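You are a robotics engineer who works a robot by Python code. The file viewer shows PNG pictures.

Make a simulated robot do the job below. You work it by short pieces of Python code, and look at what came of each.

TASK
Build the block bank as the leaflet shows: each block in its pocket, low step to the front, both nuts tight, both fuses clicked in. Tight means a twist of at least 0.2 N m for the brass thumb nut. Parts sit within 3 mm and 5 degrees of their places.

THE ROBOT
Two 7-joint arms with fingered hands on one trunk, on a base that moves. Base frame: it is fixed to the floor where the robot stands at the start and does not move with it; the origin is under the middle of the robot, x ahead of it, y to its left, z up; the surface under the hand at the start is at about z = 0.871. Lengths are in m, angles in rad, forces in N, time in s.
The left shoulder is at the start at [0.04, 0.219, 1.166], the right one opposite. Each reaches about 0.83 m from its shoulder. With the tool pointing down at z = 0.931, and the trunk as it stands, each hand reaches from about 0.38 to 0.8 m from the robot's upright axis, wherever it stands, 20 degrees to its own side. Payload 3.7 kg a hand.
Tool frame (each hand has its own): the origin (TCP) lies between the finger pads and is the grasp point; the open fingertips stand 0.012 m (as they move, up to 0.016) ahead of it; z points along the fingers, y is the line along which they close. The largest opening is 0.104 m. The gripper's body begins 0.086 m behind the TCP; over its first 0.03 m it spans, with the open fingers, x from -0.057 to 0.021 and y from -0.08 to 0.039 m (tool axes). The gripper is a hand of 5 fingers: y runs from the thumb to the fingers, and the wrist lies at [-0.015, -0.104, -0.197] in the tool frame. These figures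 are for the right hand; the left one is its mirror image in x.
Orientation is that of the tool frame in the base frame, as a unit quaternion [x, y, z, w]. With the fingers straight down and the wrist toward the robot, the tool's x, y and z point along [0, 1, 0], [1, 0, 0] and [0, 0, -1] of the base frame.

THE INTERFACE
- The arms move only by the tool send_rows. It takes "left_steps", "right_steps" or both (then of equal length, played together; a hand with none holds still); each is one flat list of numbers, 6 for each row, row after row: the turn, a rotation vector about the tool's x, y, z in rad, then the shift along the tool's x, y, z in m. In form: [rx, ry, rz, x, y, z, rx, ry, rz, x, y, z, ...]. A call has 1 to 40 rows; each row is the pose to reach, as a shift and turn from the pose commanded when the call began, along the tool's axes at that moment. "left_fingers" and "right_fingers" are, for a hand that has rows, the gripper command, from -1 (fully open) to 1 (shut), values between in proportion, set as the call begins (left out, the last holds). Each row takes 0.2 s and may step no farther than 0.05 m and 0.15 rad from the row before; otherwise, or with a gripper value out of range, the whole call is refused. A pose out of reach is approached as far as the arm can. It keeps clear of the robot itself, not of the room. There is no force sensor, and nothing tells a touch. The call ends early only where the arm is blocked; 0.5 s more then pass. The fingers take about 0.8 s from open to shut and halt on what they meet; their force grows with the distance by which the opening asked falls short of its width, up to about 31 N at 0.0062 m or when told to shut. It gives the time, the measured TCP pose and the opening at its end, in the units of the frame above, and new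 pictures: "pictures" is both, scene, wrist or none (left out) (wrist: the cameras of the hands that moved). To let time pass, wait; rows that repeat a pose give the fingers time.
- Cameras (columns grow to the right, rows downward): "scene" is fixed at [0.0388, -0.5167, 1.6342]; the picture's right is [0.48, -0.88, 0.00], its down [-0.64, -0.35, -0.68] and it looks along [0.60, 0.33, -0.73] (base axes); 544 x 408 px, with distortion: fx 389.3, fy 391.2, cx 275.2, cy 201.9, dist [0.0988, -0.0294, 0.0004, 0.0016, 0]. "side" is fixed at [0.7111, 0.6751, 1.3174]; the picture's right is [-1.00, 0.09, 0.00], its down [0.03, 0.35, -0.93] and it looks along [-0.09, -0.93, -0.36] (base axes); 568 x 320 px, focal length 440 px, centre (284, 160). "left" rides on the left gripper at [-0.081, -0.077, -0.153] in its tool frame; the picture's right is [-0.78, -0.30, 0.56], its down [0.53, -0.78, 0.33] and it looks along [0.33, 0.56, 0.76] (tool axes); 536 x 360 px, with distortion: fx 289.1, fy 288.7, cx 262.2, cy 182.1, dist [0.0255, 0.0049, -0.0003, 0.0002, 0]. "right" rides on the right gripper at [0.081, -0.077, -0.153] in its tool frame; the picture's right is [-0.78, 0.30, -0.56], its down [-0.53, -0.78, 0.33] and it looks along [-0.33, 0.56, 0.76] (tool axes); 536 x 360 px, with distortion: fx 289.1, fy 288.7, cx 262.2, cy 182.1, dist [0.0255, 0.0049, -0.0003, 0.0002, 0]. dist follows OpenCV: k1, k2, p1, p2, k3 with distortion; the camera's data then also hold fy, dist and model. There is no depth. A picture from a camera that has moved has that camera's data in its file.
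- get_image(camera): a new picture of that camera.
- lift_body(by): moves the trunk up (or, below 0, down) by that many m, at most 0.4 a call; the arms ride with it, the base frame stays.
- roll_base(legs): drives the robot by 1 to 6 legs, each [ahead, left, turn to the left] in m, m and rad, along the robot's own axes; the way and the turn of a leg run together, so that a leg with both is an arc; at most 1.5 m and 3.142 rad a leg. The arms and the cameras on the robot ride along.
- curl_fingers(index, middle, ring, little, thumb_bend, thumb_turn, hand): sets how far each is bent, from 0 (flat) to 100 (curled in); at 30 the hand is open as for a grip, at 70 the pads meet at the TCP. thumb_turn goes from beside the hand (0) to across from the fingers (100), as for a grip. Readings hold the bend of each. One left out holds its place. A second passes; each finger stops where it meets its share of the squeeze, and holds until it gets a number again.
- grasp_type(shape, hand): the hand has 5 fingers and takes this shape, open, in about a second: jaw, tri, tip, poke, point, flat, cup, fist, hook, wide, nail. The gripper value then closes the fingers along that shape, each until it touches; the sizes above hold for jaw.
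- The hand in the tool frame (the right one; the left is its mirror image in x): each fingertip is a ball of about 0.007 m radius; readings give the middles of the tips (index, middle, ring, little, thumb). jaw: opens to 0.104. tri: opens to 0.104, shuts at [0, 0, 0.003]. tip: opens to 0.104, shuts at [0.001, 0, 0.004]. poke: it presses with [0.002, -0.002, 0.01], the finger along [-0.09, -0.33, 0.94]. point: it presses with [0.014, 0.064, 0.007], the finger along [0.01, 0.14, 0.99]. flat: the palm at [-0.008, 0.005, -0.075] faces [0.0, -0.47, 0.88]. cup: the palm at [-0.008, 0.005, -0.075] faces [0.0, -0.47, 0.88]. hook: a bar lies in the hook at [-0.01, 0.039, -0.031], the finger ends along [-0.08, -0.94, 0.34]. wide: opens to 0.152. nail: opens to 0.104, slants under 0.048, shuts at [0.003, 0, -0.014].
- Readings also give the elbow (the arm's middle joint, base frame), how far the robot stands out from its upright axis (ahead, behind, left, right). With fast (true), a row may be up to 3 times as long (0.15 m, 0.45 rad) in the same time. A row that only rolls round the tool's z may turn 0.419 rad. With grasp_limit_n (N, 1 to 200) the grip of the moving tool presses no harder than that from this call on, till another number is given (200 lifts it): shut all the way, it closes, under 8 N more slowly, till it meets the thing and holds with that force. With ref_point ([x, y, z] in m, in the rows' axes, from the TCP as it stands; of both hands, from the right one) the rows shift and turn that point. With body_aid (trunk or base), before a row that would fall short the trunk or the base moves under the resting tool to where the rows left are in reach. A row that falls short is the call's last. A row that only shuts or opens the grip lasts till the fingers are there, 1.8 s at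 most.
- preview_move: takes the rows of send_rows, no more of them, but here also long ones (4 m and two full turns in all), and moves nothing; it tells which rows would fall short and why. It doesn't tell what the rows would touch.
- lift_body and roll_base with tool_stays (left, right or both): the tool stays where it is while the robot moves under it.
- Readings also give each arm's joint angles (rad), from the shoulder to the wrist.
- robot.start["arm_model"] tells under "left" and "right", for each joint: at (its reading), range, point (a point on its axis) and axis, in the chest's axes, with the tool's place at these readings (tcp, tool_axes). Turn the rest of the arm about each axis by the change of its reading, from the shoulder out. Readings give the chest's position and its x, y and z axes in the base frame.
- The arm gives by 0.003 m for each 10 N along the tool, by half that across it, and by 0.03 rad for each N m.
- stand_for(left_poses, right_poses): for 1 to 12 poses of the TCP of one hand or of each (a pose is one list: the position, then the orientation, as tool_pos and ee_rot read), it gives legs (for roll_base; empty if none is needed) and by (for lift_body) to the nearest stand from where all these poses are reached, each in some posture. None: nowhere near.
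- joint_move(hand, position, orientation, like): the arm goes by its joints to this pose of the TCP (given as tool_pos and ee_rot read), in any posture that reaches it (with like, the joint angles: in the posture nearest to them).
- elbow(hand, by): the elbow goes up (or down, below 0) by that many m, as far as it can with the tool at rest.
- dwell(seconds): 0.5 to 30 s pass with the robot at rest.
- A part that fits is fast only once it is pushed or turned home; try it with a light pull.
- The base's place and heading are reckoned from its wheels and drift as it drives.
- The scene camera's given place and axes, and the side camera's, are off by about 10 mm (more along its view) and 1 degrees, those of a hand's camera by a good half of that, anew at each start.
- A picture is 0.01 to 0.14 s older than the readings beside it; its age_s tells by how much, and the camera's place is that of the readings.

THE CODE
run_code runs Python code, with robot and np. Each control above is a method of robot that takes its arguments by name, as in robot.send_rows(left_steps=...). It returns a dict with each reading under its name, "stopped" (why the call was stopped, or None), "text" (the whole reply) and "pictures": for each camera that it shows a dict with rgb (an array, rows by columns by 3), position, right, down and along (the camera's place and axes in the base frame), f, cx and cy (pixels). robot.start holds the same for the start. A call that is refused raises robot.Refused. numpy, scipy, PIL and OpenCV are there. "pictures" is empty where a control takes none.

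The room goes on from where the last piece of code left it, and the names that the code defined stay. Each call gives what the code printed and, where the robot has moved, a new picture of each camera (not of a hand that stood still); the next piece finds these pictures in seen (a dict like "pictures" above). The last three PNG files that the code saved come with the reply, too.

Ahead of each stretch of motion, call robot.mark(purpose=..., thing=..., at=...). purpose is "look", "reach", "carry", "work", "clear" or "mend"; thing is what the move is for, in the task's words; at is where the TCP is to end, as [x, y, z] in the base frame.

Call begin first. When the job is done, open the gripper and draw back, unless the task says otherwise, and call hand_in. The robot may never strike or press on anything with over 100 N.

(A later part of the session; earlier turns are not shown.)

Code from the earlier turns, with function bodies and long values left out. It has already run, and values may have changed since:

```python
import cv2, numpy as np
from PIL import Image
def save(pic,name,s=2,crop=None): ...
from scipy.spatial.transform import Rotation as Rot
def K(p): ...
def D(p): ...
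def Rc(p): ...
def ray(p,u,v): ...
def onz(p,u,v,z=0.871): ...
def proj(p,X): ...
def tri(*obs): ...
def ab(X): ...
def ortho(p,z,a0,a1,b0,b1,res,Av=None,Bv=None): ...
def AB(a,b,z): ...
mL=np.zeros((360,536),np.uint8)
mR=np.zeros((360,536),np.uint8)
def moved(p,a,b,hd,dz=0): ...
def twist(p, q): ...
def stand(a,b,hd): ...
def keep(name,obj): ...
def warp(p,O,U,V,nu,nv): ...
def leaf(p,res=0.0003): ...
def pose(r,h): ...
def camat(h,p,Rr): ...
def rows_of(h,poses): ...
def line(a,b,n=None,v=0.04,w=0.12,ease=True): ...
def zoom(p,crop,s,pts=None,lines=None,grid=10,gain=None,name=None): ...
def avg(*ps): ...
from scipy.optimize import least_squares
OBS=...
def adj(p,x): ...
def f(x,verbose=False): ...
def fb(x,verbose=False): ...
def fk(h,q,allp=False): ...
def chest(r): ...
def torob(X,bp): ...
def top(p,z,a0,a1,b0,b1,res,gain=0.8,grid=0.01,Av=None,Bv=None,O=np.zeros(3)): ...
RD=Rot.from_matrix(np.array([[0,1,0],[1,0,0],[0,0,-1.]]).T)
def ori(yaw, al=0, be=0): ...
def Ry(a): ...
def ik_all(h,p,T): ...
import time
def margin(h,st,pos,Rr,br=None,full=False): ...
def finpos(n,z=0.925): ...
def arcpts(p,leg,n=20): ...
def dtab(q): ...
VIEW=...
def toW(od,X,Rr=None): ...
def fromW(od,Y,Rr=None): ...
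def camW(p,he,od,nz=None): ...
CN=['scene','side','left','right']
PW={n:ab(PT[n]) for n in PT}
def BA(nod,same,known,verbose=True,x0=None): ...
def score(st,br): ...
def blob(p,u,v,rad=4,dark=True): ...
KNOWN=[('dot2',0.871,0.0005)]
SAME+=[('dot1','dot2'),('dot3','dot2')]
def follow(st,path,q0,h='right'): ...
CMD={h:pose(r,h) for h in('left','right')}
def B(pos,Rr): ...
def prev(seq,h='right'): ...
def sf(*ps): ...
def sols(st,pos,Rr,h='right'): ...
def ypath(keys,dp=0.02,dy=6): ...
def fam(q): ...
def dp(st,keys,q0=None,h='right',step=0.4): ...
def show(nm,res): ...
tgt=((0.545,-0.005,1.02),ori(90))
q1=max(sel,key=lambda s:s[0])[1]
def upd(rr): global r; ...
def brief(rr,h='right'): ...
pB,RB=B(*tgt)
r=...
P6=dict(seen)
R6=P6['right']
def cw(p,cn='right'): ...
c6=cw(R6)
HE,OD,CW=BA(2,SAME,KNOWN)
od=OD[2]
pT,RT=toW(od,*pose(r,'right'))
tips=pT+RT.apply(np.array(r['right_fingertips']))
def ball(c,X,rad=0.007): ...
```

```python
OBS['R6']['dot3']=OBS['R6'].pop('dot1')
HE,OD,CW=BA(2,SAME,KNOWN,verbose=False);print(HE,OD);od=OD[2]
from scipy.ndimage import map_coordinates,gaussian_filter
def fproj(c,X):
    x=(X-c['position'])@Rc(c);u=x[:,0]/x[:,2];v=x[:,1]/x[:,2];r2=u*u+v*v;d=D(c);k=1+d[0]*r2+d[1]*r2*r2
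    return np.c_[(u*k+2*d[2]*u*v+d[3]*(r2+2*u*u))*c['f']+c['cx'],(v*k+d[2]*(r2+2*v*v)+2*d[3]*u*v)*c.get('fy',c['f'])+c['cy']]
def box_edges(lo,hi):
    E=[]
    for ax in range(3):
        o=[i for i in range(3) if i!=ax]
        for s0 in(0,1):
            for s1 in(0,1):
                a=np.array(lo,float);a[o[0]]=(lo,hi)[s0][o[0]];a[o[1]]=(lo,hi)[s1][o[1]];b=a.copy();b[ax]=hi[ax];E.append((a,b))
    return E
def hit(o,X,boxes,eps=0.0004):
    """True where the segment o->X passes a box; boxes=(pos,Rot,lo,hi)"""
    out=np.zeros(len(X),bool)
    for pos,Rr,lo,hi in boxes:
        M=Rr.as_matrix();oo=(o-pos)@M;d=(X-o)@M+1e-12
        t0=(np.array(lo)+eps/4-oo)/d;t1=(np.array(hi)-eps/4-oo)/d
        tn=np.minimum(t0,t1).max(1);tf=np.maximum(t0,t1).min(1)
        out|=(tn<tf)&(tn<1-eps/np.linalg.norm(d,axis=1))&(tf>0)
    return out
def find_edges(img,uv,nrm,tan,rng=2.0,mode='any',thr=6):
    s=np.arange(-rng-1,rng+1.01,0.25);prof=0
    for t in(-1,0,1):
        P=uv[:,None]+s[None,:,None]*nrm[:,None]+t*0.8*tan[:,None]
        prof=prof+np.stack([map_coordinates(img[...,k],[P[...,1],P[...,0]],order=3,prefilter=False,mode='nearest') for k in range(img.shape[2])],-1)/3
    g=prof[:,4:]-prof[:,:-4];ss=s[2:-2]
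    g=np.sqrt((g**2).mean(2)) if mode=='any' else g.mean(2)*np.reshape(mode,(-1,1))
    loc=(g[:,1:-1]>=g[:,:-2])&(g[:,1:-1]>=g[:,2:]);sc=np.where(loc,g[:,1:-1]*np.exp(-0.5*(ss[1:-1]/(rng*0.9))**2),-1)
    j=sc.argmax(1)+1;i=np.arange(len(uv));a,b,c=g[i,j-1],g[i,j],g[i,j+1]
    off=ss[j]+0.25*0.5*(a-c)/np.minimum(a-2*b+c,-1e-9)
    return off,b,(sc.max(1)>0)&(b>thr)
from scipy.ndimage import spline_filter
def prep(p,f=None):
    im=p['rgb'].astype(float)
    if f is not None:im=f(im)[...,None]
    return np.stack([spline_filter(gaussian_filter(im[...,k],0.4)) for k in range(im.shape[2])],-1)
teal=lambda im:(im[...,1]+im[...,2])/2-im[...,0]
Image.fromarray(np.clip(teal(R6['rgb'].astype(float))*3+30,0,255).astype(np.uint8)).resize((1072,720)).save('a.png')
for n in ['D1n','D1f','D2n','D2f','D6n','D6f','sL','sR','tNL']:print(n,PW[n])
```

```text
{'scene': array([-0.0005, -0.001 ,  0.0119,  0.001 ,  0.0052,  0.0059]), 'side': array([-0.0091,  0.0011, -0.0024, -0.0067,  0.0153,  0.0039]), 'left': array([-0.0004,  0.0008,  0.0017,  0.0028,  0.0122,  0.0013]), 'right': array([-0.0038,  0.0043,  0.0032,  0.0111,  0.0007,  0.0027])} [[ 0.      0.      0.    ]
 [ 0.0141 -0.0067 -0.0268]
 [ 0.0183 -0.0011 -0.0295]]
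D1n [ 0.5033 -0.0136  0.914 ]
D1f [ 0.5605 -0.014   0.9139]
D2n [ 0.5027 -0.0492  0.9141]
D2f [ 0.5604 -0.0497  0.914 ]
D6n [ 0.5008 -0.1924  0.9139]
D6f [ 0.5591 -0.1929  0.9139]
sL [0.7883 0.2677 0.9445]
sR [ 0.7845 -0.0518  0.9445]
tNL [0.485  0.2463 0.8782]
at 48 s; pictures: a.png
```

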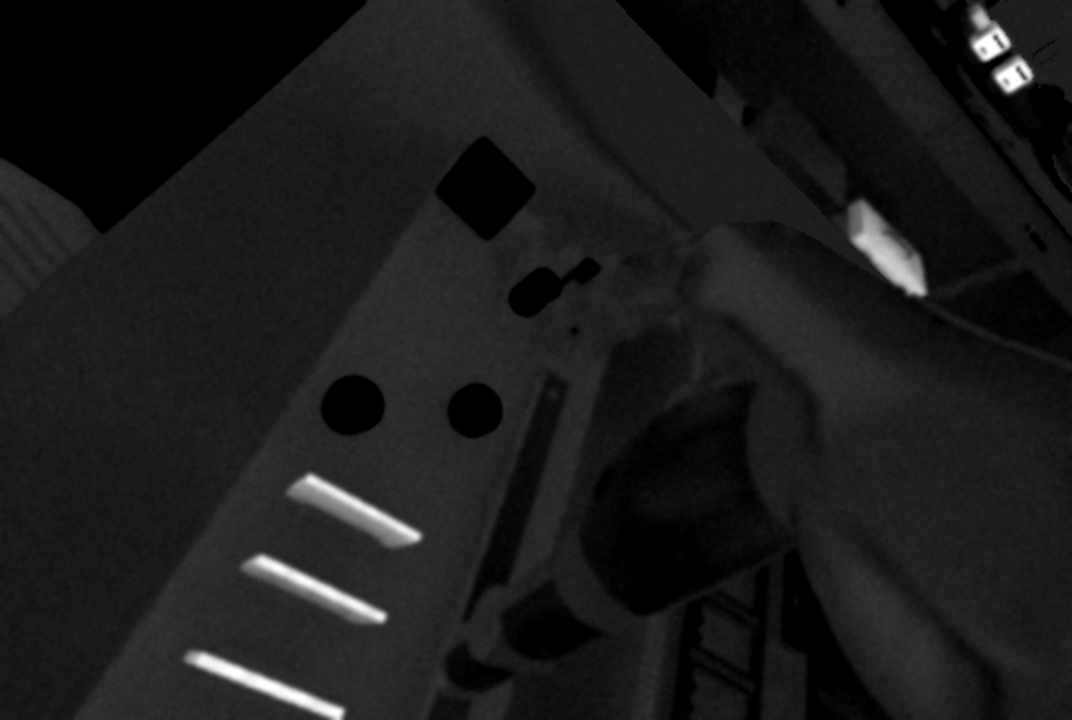

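```python
def cur(h='right'): return toW(od,*CMD[h])
def smooth(keys,blend=0.03):
    """dense polyline through keys (pos,Rot) with rounded corners"""
    P=[np.array(k[0],float) for k in keys];Rs=[k[1] for k in keys]
    def at(i,s): return (P[i]+(P[i+1]-P[i])*s,Rs[i]*Rot.from_rotvec((Rs[i].inv()*Rs[i+1]).as_rotvec()*s))
    Ln=[max(np.linalg.norm(P[i+1]-P[i]),0.15*(Rs[i].inv()*Rs[i+1]).magnitude(),1e-6) for i in range(len(P)-1)]
    out=[];n=len(Ln)
    cut=[0]+[min(blend,0.5*Ln[i],0.5*Ln[i+1]) for i in range(n-1)]+[0]
    for i in range(n):
        for s in np.linspace(cut[i]/Ln[i],1-cut[i+1]/Ln[i],25):out.append(at(i,s))
        if i<n-1:
            for t in np.linspace(0,1,14)[1:-1]:
                a=at(i,1-cut[i+1]/Ln[i]*(1-t));b=at(i+1,cut[i+1]/Ln[i+1]*t)
                out.append((a[0]+(b[0]-a[0])*t,a[1]*Rot.from_rotvec((a[1].inv()*b[1]).as_rotvec()*t)))
    return out
def timed(dense,v=0.04,w=0.13,v0=0.012,v1=0.008,acc=0.014):
    d=np.array([max(np.linalg.norm(b[0]-a[0]),(a[1].inv()*b[1]).magnitude()*v/w,1e-9) for a,b in zip(dense[:-1],dense[1:])]);s=np.r_[0,np.cumsum(d)];Lg=s[-1]
    g=np.linspace(0,Lg,400);sp=np.minimum(v,np.minimum(np.sqrt(min(v0,v)**2*0.5+2*acc*g),np.sqrt(min(v1,v)**2*0.5+2*acc*0.6*(Lg-g))))
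    t=np.r_[0,np.cumsum(np.diff(g)/(0.5*(sp[1:]+sp[:-1])))];n=max(1,int(np.ceil(t[-1]-0.05)));ss=np.interp(np.arange(1,n+1)/n*t[-1],t,g);out=[]
    for x in ss:
        i=min(np.searchsorted(s,x,'right')-1,len(d)-1);f=min((x-s[i])/d[i],1);a,b=dense[i],dense[i+1]
        out.append((a[0]+(b[0]-a[0])*f,a[1]*Rot.from_rotvec((a[1].inv()*b[1]).as_rotvec()*f)))
    return out
PICS={}
def gval(op): return float(np.clip(1-2*op/0.104,-1,1))
def send(poses,h='right',fing=None,limit=None,name=None,check=True,**kw):
    global r
    Bp=[B(*p) for p in poses];rows=rows_of(h,Bp)
    if check:
        pv=robot.preview_move(**{h+'_steps':rows})['text']
        if 'every row is in reach' not in pv: print('PREVIEW:',pv);raise RuntimeError('not in reach')
    a={h+'_steps':rows,'pictures':'both'}
    if fing is not None:a[h+'_fingers']=fing
    if limit is not None:a['grasp_limit_n']=limit
    r=robot.send_rows(**a,**kw)
    if r['stopped'] or 'short' in r['text'] or 'blocked' in r['text']:
        print('!!',r['text'].split('\n')[-3:]);CMD[h]=pose(r,h)
    else: CMD[h]=Bp[-1]
    p,Rr=toW(od,*pose(r,h));pc,Rcm=cur(h)
    print('t',r['t'],'rows',len(poses),'W',p,'err mm',np.round((p-pc)*1000,1),'deg',np.round(np.degrees((Rr*Rcm.inv()).as_rotvec()),2),'gap',r[h+'_finger_gap'],'q',r[h+'_joint angles'],'chest',r['chest position'][2])
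    if name:PICS[name]=dict(r['pictures'],r={k:v for k,v in r.items() if k!='pictures'},cmd=cur(h),od=od.copy())
    return r
def go(keys,h='right',blend=0.03,v=0.04,w=0.13,v0=0.012,v1=0.008,**kw):
    return send(timed(smooth([cur(h)]+list(keys),blend),v,w,v0,v1),h,**kw)
def mark(purpose,thing,pos): robot.mark(purpose=purpose,thing=thing,at=[round(float(x),4) for x in fromW(od,pos)])
g1=np.array([0.532,-0.0143,0.907]);Rg=ori(89.6)
mark('reach','first divider',g1)
go([(g1+[0,0,0.06],Rg),(g1+[0,0,0.028],Rg)],fing=gval(0.017),name='d1h')
print(r['right_fingertips'],r['right_bend'])
```

```text
t 49.6 rows 5 W [ 0.532  -0.0134  0.9354] err mm [0.  0.9 0.4] deg [-0.03  0.23  0.24] gap 0.02 q [2.515, 0.768, 1.45, 2.136, 1.18, 1.405, -0.054] chest 1.1658
[[0.0087, 0.0159, 0.0041], [-0.0084, 0.0158, 0.0041], [-0.0243, -0.0062, -0.0547], [-0.0362, -0.008, -0.0609], [0.0, -0.0197, 0.0036]] [63.0, 62.0, 95.0, 96.0, 62.0, 100.0]
at 50 s; pictures: scene, right, side
```

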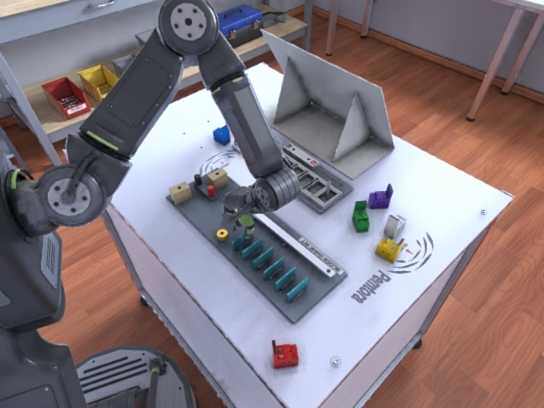

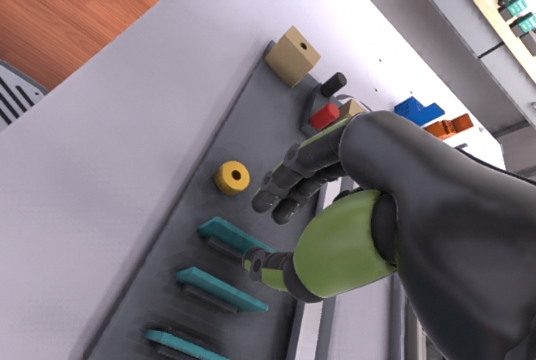

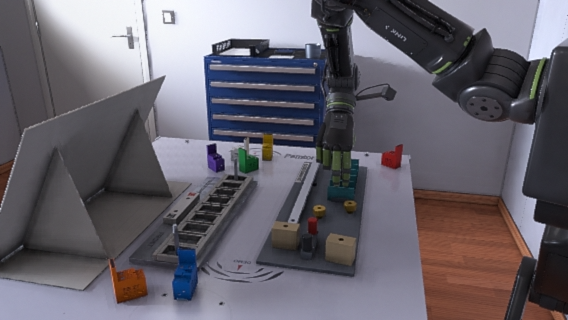

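```python
def wire(c,pos,Rr,lo,hi,col=(255,0,255)):
    return [(*fproj(c,pos+Rr.apply(np.array([a,b]))),col) for a,b in box_edges(lo,hi)]
def tipsW(rr,h='right'):
    pT,RT=toW(od,*pose(rr,h));return pT+RT.apply(np.array(rr[h+'_fingertips']))
R7=PICS['d1h']['right'];c7=cw(R7)
DV=np.array([0.058,0.004,0.036]);dlo=np.array([-DV[0]/2,-DV[1]/2,0]);dhi=np.array([DV[0]/2,DV[1]/2,DV[2]])
Rzd=lambda d:Rot.from_euler('z',d,degrees=True)
ln=sum([wire(c7,np.array([0.532-0.0004*i,-0.0138-0.0358*i,0.878]),Rzd(-0.4),dlo,dhi) for i in range(3)],[])+sum([ball(c7,t) for t in tipsW(r)[[0,1,4]]],[])
zoom(R7,(135,150,320,360),6.5,lines=ln,name='a.png',gain=0.7,pts=proj(c7,np.array(list(PW.values()))))
zoom(R7,(255,15,400,140),8,name='b.png',gain=0.9,pts=proj(c7,np.array(list(PW.values()))))
```

```text
at 50 s; pictures: a.png, b.png
```

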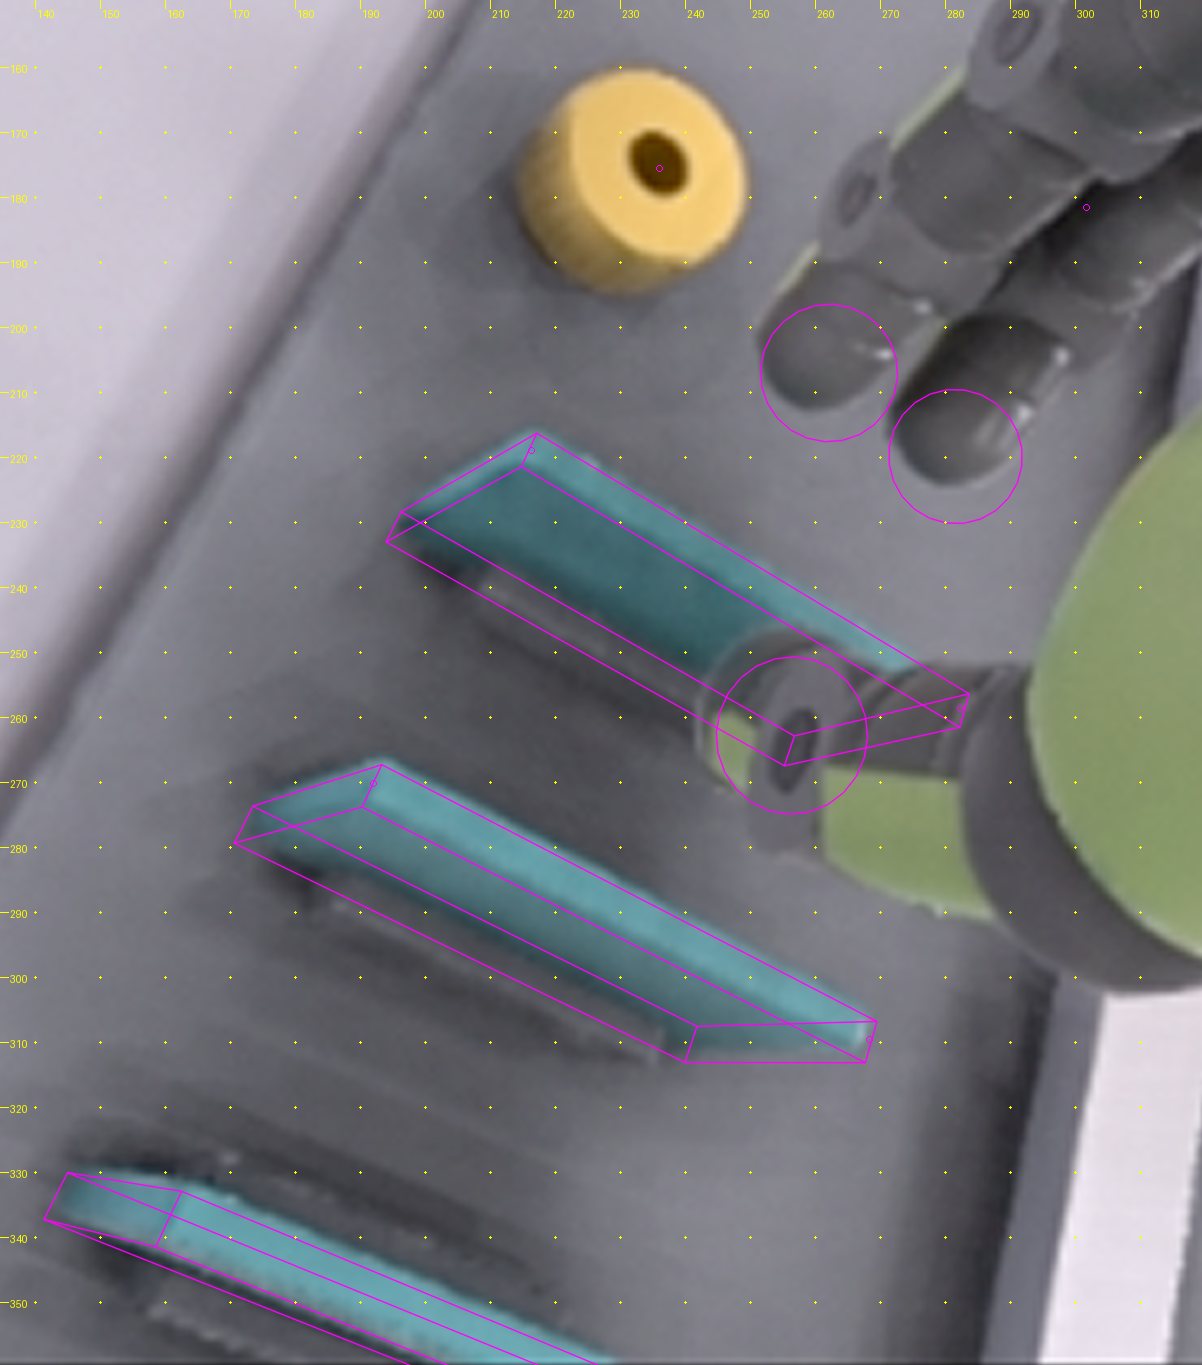

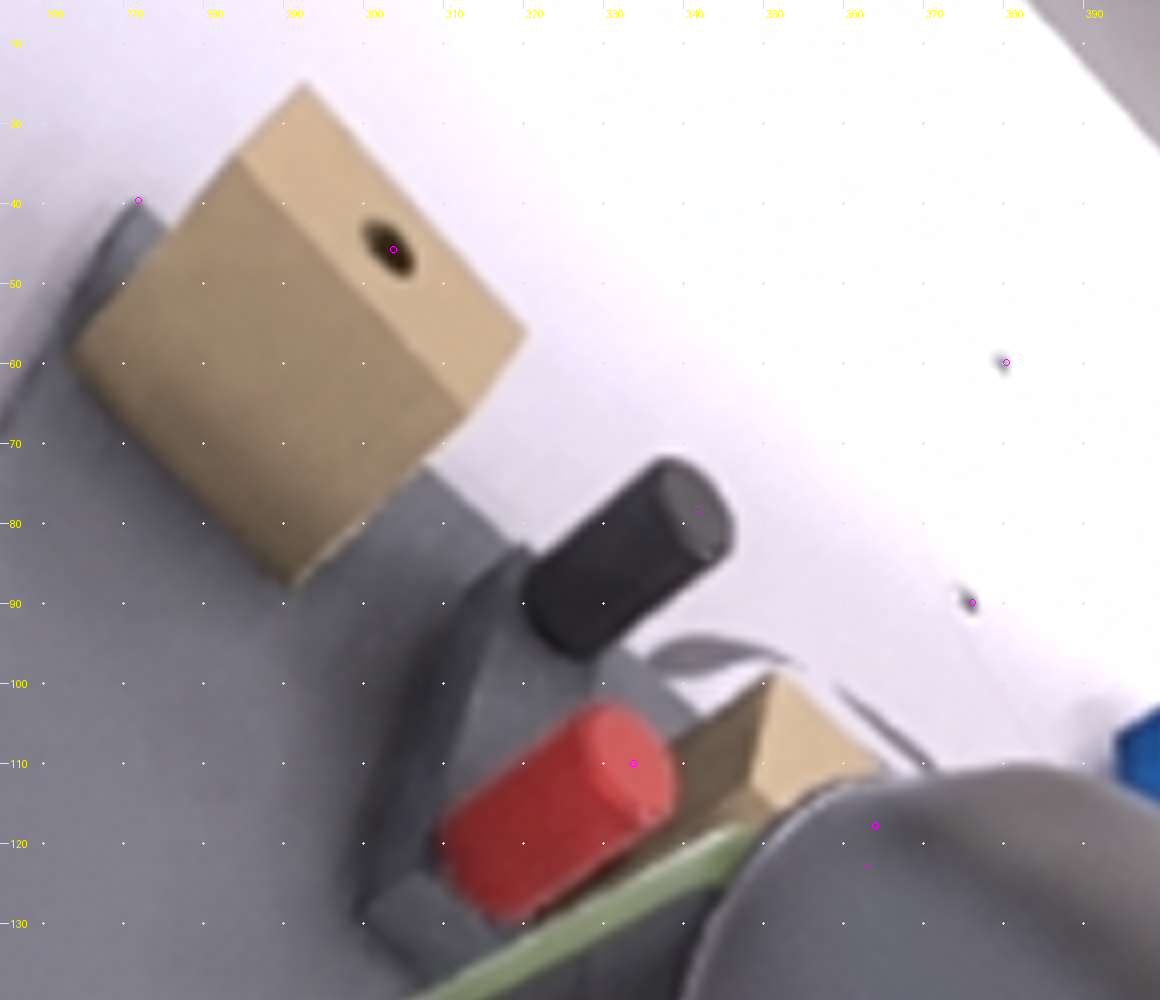

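```python
go([(g1,Rg)],v=0.015,name='d1g0')
send([cur()],fing=1,limit=15,name='d1g1');print(r['right_fingertips'],r['right_bend'])
ims=[]
for n in('d1g0','d1g1'):
    p=PICS[n]['right'];c=cw(p)
    ln=wire(c,np.array([0.532,-0.0138,0.878]),Rzd(-0.4),dlo,dhi)
    ims.append(np.array(zoom(p,(205,175,325,295),7,lines=ln,gain=0.7)))
Image.fromarray(np.hstack(ims)).save('a.png')
```

```text
t 50.7 rows 3 W [ 0.5329 -0.0138  0.9065] err mm [ 0.9  0.5 -0.5] deg [-0.03  0.23  0.24] gap 0.0168 q [2.513, 0.84, 1.513, 2.119, 1.225, 1.339, -0.087] chest 1.1658
t 52.2 rows 1 W [ 0.5329 -0.0135  0.9067] err mm [ 0.9  0.8 -0.3] deg [-0.03  0.23  0.24] gap 0.0003 q [2.515, 0.84, 1.513, 2.119, 1.225, 1.339, -0.089] chest 1.1658
[[0.0097, 0.0062, 0.0037], [-0.0087, 0.0057, 0.0043], [-0.0243, -0.0065, -0.061], [-0.0363, -0.0068, -0.0667], [-0.0005, -0.0082, 0.0017]] [70.0, 70.0, 99.0, 100.0, 69.0, 100.0]
at 52 s; pictures: scene, right, side, a.png
```

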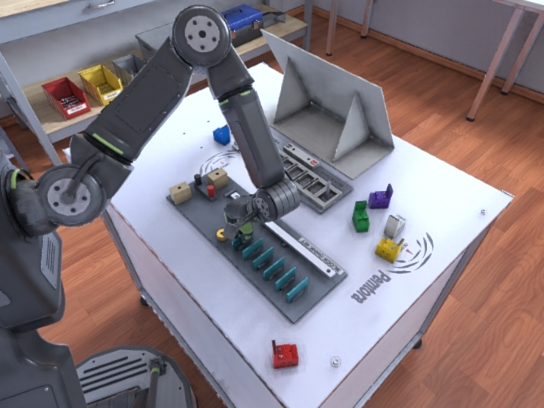

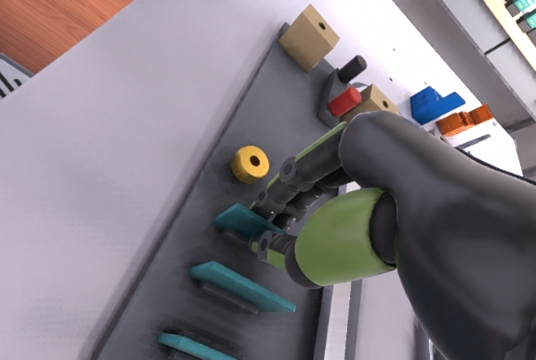

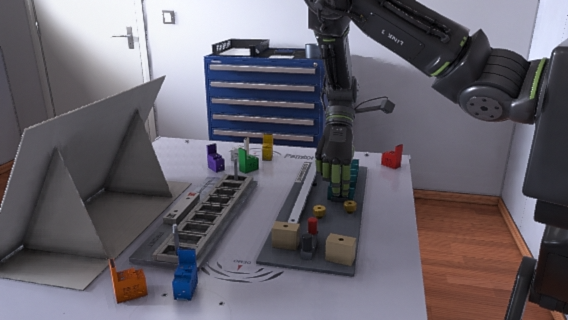

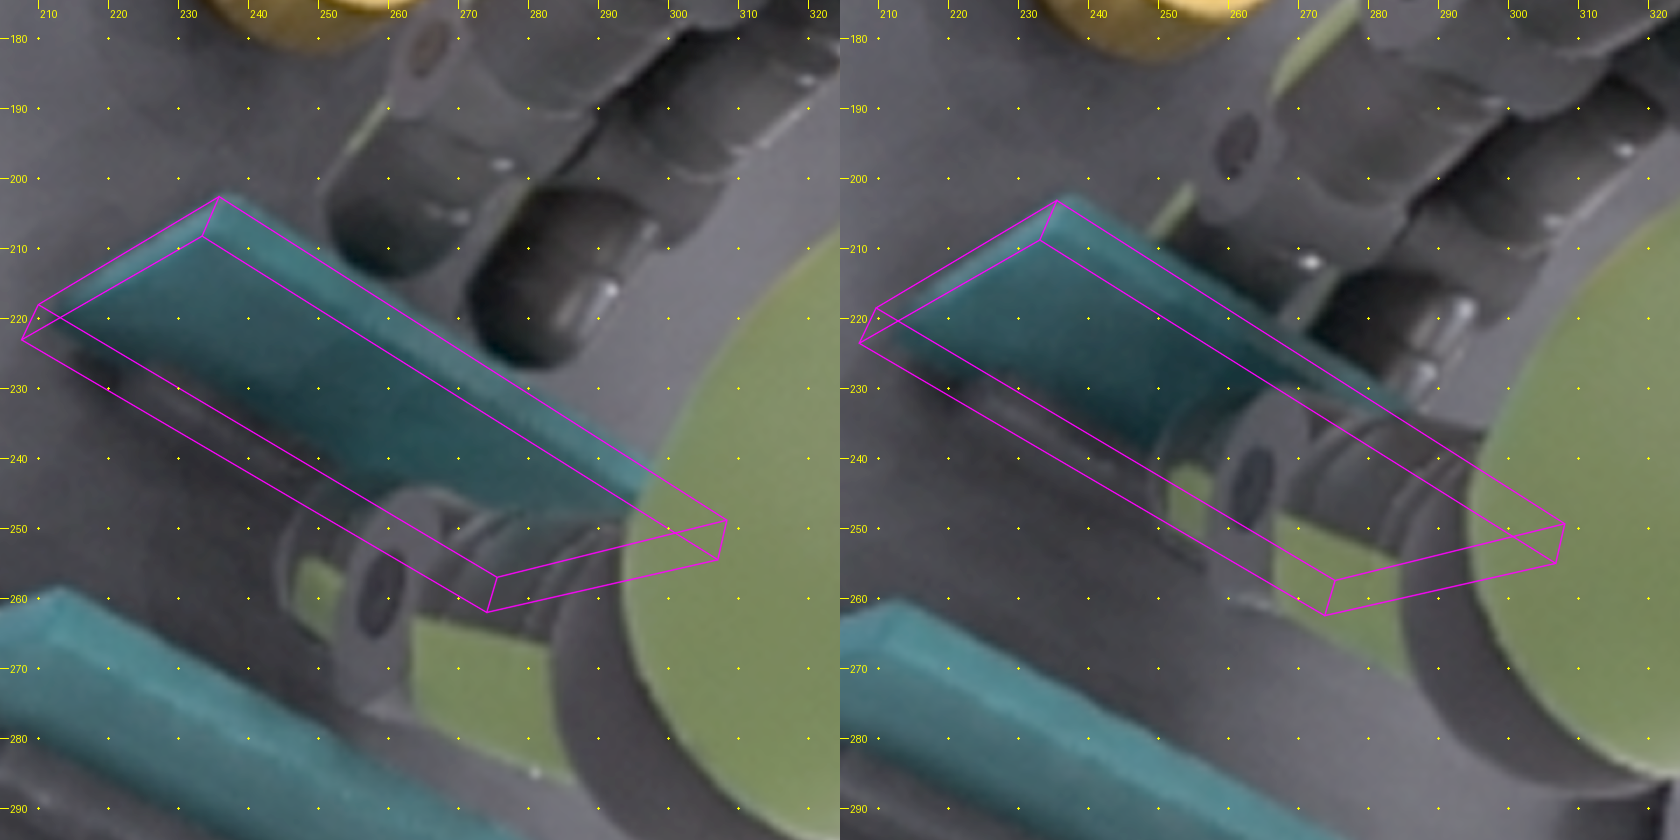

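```python
BK=np.array([0.7864,0.108,np.radians(-0.68)])
def bank(x,y,z): c,s=np.cos(BK[2]),np.sin(BK[2]);return np.array([BK[0]+c*x-s*y,BK[1]+s*x+c*y,z])
t1=bank(0,0.10,0.930);Rt=ori(89.6-0.3)
mark('carry','first divider',t1-[0,0,0.019])
go([(g1+[0,0,0.045],Rg),(t1+[0,0,0.025],Rt),(t1,Rt)],blend=0.022,v0=0.008,name='d1s')
print(r['right_fingertips'])
p=PICS['d1s']['right'];zoom(p,(150,130,350,340),6,name='a.png',gain=0.8)
```

```text
t 55.3 rows 13 W [0.7862 0.2079 0.9287] err mm [-1.4 -0.1 -1.3] deg [-0.03  0.23  0.09] gap 0.0006 q [2.103, 0.668, 2.131, 1.229, 1.365, 1.304, 0.955] chest 1.1645
[[0.0079, 0.0048, 0.004], [-0.0087, 0.0057, 0.0043], [-0.0255, -0.005, -0.0661], [-0.0368, -0.0055, -0.0707], [-0.0005, -0.0082, 0.0017]]
at 55 s; pictures: scene, right, side, a.png
```

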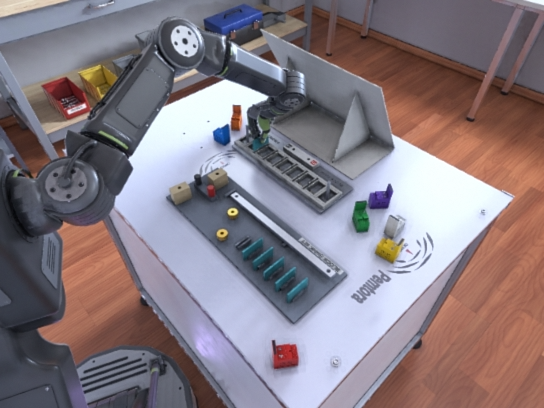

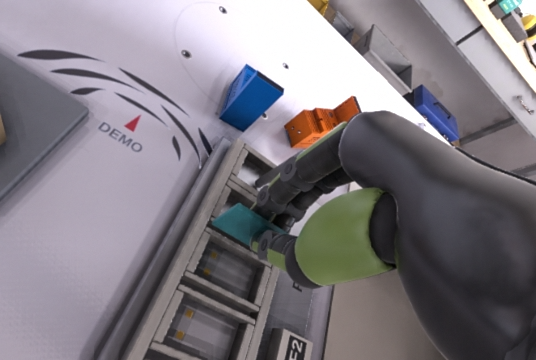

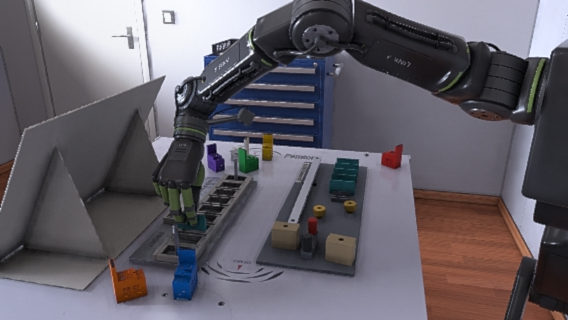

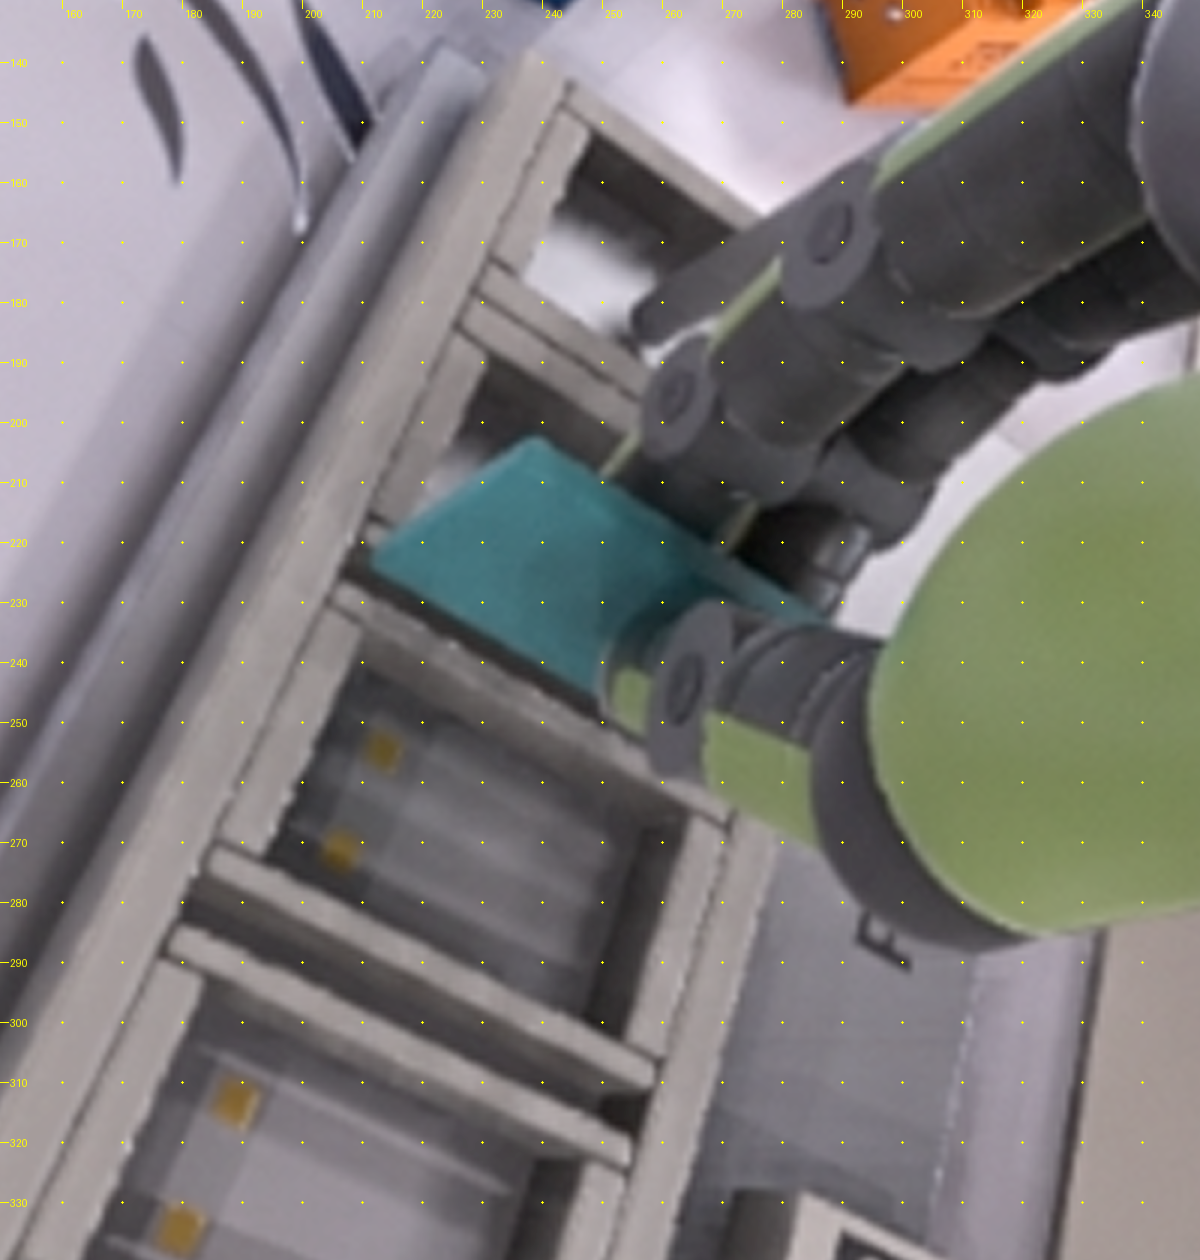

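```python
def handmask(p,rr,h='right',grow=3):
    m=np.zeros((360,536),np.uint8)
    cv2.fillPoly(m,[np.array([(536,182),(455,147),(392,110),(362,111),(345,128),(338,155),(350,186),(400,260),(410,310),(440,360),(536,360)],np.int32)],1)
    c=camW(p,HE[h],od);uv=proj(c,tipsW(rr,h));ii,mm,_,_,tt=uv
    circ=lambda q,rad:[(q[0]+rad*np.cos(t),q[1]+rad*np.sin(t)) for t in np.linspace(0,6.28,12)]
    fing=circ(ii+[-1,-2],12)+circ(mm+[-1,-2],12)+[(352,112),(350,190),(295,150) if ii[1]>185 else (305,128)]
    if ii[1]>185:fing+=[(ii[0]+2,ii[1]-28),(283,160),(322,195)]
    cv2.fillConvexPoly(m,cv2.convexHull(np.array(fing,np.float32)).astype(np.int32),1)
    s=np.clip((tt[1]-240)/95,0,1);mid=np.array([300,252])*(1-s)+np.array([300,285])*s
    cv2.fillConvexPoly(m,cv2.convexHull(np.array(circ(tt,17)+circ(tt+[8,2],19)+circ(mid,32 if s>0.5 else 24),np.float32)).astype(np.int32),1)
    cv2.fillConvexPoly(m,cv2.convexHull(np.array(circ(mid+[12,4],34)+[(310,215),(335,196),(375,186),(400,272)],np.float32)).astype(np.int32),1)
    return cv2.dilate(m,np.ones((2*grow+1,2*grow+1),np.uint8))
BD=dict(a=0.7864,b=0.108,psi=np.radians(-0.68),zr=0.894,pitch=0.04,pw=0.014,pl=0.0235,sw=0.0025,sl=0.0295,ro=0.0375,re=0.1795)
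def bank_edges(d):
    E=[] # (p0,p1,direction toward the bright rim)
    def rect(y,hx,hy,sg=1,ends=True):
        for s in(-1,1):
            E.append(((-hx,y+s*hy),(hx,y+s*hy),(0,s*sg)))
            if ends:E.append(((s*hx,y-hy),(s*hx,y+hy),(s*sg,0)))
    for i in range(-4,5):rect(i*d['pitch'],d['pl'],d['pw'])
    for i in range(-3,3):rect((i+0.5)*d['pitch'],d['sl'],d['sw'])
    rect(0,d['ro'],d['re'],-1)
    return np.array(E,float)
def bankW(d,xy,z=None):
    c,s=np.cos(d['psi']),np.sin(d['psi']);xy=np.atleast_2d(xy)
    return np.c_[d['a']+c*xy[:,0]-s*xy[:,1],d['b']+s*xy[:,0]+c*xy[:,1],np.full(len(xy),d['zr'] if z is None else z)]
def bank_obs(c,img,mask,d,occ=[],rng=1.5,step=3.0,maxd=0.62):
    E=bank_edges(d);ids=[];ts=[]
    for i,e in enumerate(E):
        uv=fproj(c,bankW(d,e[:2]));Lp=np.linalg.norm(uv[1]-uv[0])
        if not np.isfinite(Lp) or Lp>3000 or Lp<5:continue
        n=max(1,int((Lp-4)/step));t=(2.2+(np.arange(n)+0.5)/n*(Lp-4.4))/Lp;ids+=[i]*n;ts+=list(t)
    ids=np.array(ids);ts=np.array(ts);xy=E[ids,0]+(E[ids,1]-E[ids,0])*ts[:,None];X=bankW(d,xy);uv=fproj(c,X)
    tan=fproj(c,bankW(d,xy+(E[ids,1]-E[ids,0])*0.001))-uv;tan/=np.linalg.norm(tan,axis=1)[:,None];nrm=np.c_[-tan[:,1],tan[:,0]]
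    br=fproj(c,bankW(d,xy+E[ids,2]*0.001))-uv;k=(br*nrm).sum(1);nrm*=np.sign(k)[:,None]
    H,Wd=img.shape[:2];ok=(uv[:,0]>4)&(uv[:,0]<Wd-5)&(uv[:,1]>4)&(uv[:,1]<H-5)&((X-c['position'])@c['along']>0.05)&(np.abs(k)>0.45)&(np.linalg.norm(X-c['position'],axis=1)<maxd)
    if mask is not None:ok[ok]=mask[uv[ok,1].astype(int),uv[ok,0].astype(int)]==0
    ok&=~hit(c['position'],X,occ)
    ids,ts,uv,nrm,tan=ids[ok],ts[ok],uv[ok],nrm[ok],tan[ok]
    if len(ids)==0:return None
    off,g,ok=find_edges(img,uv,nrm,tan,rng,mode=np.ones(len(uv)),thr=9)
    return dict(ids=ids[ok],ts=ts[ok],q=(uv+nrm*off[:,None])[ok],n=nrm[ok])
def bank_res(c,o,d):
    E=bank_edges(d);xy=E[o['ids'],0]+(E[o['ids'],1]-E[o['ids'],0])*o['ts'][:,None]
    return ((fproj(c,bankW(d,xy))-o['q'])*o['n']).sum(1)
def bank_lines(c,d,col=(255,0,255)): return [(*fproj(c,bankW(d,e[:2])),col) for e in bank_edges(d) if np.linalg.norm(e[0]-e[1])<0.1 and (bankW(d,e[:2])-c['position']).dot(c['along']).min()>0.05]
p=PICS['d1s']['right'];c=cw(p);m=handmask(p,PICS['d1s']['r'])
im=p['rgb'].copy();im[m>0]//=2
zoom(im,(130,110,400,360),5,lines=bank_lines(c,BD),name='a.png',gain=0.8,pts=proj(c,np.array(list(PW.values()))))
zoom(p,(0,0,400,170),4,name='b.png',pts=proj(c,np.array(list(PW.values()))))
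```

```text
at 55 s; pictures: a.png, b.png
```

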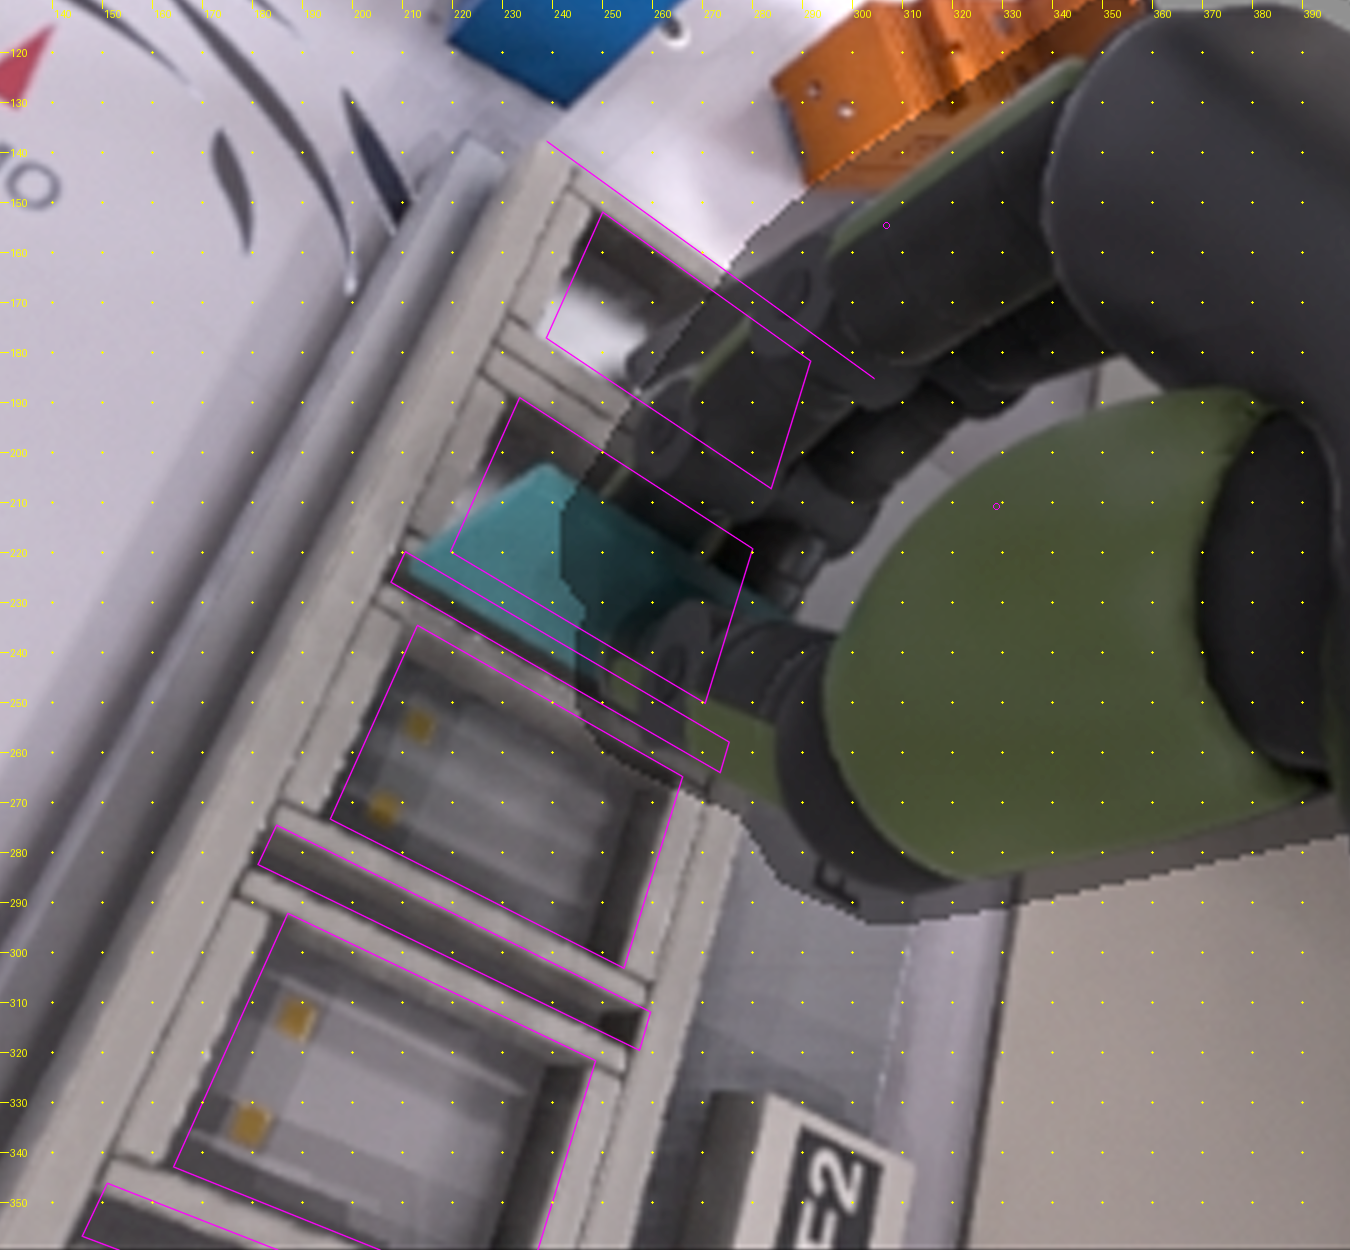

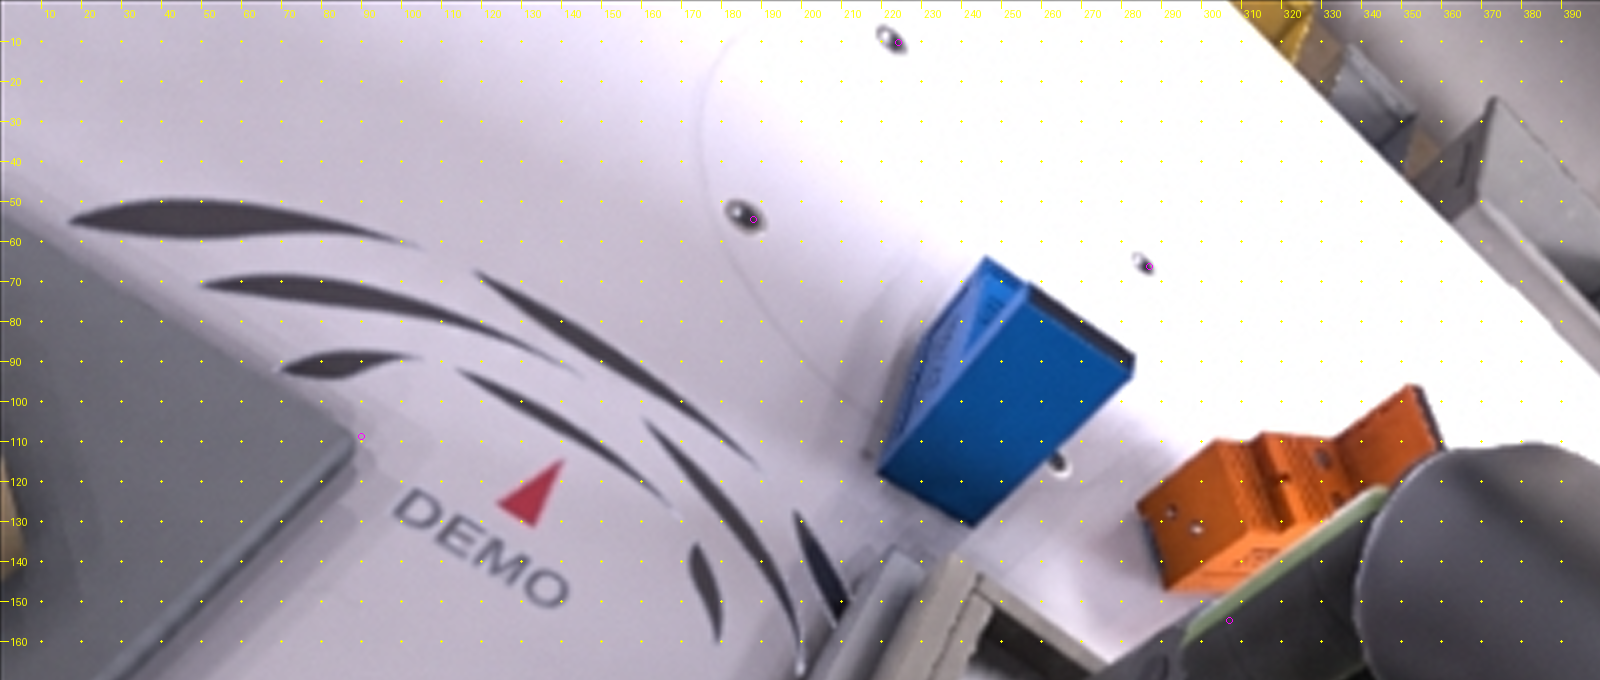

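```python
R7=PICS['d1h']['right'];R8=PICS['d1g0']['right'];R9=PICS['d1s']['right']
OBS['R7']=dict(nut2=blob(R7,236,174.8,7),eb2=blob(R7,303.2,45.6,5),fb=(341.5,78.2),fr=(333.2,109),dot2=blob(R7,375.6,89.8,3),dot3=blob(R7,379.8,60,3),tNL=(271.6,39.6),D1n=(216.5,218.2),D2n=(192,269.5),D2f=(268.3,309))
OBS['R9']=dict(dot2=(186,53.8),dot3=(222.5,9.7),dot1=(285.3,65.6),tFL=(88.5,108.8))
VIEW['R7']=(R7,'right',2);VIEW['R9']=(R9,'right',2)
MASK={'L':mL,'L4':mL,'R':mR,'R4':mR,'R6':mR,'R9':handmask(R9,PICS['d1s']['r'])}
MASK['R9']=MASK['R9']|cv2.dilate((teal(R9['rgb'].astype(float))>25).astype(np.uint8),np.ones((7,7),np.uint8))
IMG={}
def BA2(free,iters=2,rng=2.0,nod=2,ev=None,verbose=True):
    global HE,OD,CW,od
    names=sorted({n for c in OBS.values() for n in c});vs=list(VIEW);nv=len(vs);bk=list(free)
    NZ=globals().setdefault('NZ_',{})
    x=np.r_[np.concatenate([HE[c] for c in CN]),OD[1:].ravel(),np.concatenate([NZ.get(v,np.zeros(6)) for v in vs]),[BD[k] for k in bk],np.array([PW[n] for n in names]).ravel()]
    o1=24+3*nod;o2=o1+6*nv;o3=o2+len(bk)
    def un(x): return dict(zip(CN,x[:24].reshape(4,6))),np.vstack([np.zeros(3),x[24:o1].reshape(-1,3)]),x[o1:o2].reshape(-1,6),dict(BD,**dict(zip(bk,x[o2:o3]))),x[o3:].reshape(-1,3)
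    idx={c:[names.index(n) for n in OBS[c]] for c in OBS};uvs={c:np.array(list(OBS[c].values())) for c in OBS}
    for it in range(iters):
        he,od_,nz,d,X=un(x);EO={}
        for i,c in enumerate(vs):
            if c in MASK:
                p,cn,k=VIEW[c]
                if c not in IMG:IMG[c]=prep(p,lambda im:im.mean(2))
                o=bank_obs(camW(p,he[cn],od_[k],nz[i]),IMG[c],MASK[c],d,rng=rng if it==0 else 1.2)
                if o is not None and len(o['ids']):EO[c]=o
        def f(x,vb=False):
            he,od_,nz,d,X=un(x);out=[]
            for i,c in enumerate(vs):
                p,cn,k=VIEW[c];q=camW(p,he[cn],od_[k],nz[i]);s=c
                if c in OBS:
                    e=fproj(q,X[idx[c]])-uvs[c];out.append(e.ravel()/0.35);s+=' pts %.2f'%np.sqrt((e**2).mean())
                if c in EO:
                    e=bank_res(q,EO[c],d);out.append(e/0.7);s+=' edges %d mad %.2f'%(len(e),np.median(np.abs(e)))
                out+=[nz[i][:3]/0.0005,nz[i][3:]/0.0015]
                if vb:print(s,np.round(nz[i]*1000,2))
            for cn in CN:
                s=(0.01,0.015) if cn in('scene','side') else (0.004,0.008);out+=[he[cn][:3]/s[0],he[cn][3:]/s[1]]
            g=lambda n:X[names.index(n)]
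            out.append([(g(n)[2]-z)/s for n,z,s in KNOWN]+[(g(a)[2]-g(b)[2])/0.0003 for a,b in SAME])
            out+=[(g('sL')[:2]-bankW(d,[0,4*d['pitch']])[0,:2])/0.0004,(g('sR')[:2]-bankW(d,[0,-4*d['pitch']])[0,:2])/0.0004]
            return np.concatenate(out)
        x=least_squares(f,x,loss='soft_l1',x_scale=0.001,max_nfev=12).x
    f(x,verbose);HE,OD,nz,d,X=un(x);BD.update(d);PW.update(zip(names,X));NZ.update(zip(vs,nz));od=OD[-1]
    CW={c:camW(VIEW[c][0],HE[VIEW[c][1]],OD[VIEW[c][2]],nz[i]) for i,c in enumerate(vs)}
odold=od.copy();t=time.time()
BA2(list(BD),iters=3);print(time.time()-t);print(HE,OD);print({k:round(v,5) for k,v in BD.items()})
for n in ['D1n','D1f','D2n','D2f','D6n','D6f','sL','sR','tNL','F1','F2','bNR']:print(n,PW[n])
zoom(R9,(130,110,330,360),5.5,lines=bank_lines(CW['R9'],BD),name='a.png',gain=0.8)
```

```text
Traceback (most recent call last):
  File "code44", line 45, in <module>
    BA2(list(BD),iters=3);print(time.time()-t);print(HE,OD);print({k:round(v,5) for k,v in BD.items()})
    ~~~^^^^^^^^^^^^^^^^^^
  File "code44", line 23, in BA2
    o=bank_obs(camW(p,he[cn],od_[k],nz[i]),IMG[c],MASK[c],d,rng=rng if it==0 else 1.2)
  File "code43", line 42, in bank_obs
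    off,g,ok=find_edges(img,uv,nrm,tan,rng,mode=np.ones(len(uv)),thr=9)
             ~~~~~~~~~~^^^^^^^^^^^^^^^^^^^^^^^^^^^^^^^^^^^^^^^^^^^^^^^^
  File "code38", line 31, in find_edges
    g=np.sqrt((g**2).mean(2)) if mode=='any' else g.mean(2)*np.reshape(mode,(-1,1))
                                 ^^^^^^^^^^^
ValueError: The truth value of an array with more than one element is ambiguous. Use a.any() or a.all()
at 55 s; pictures: none, as the robot has not moved
```

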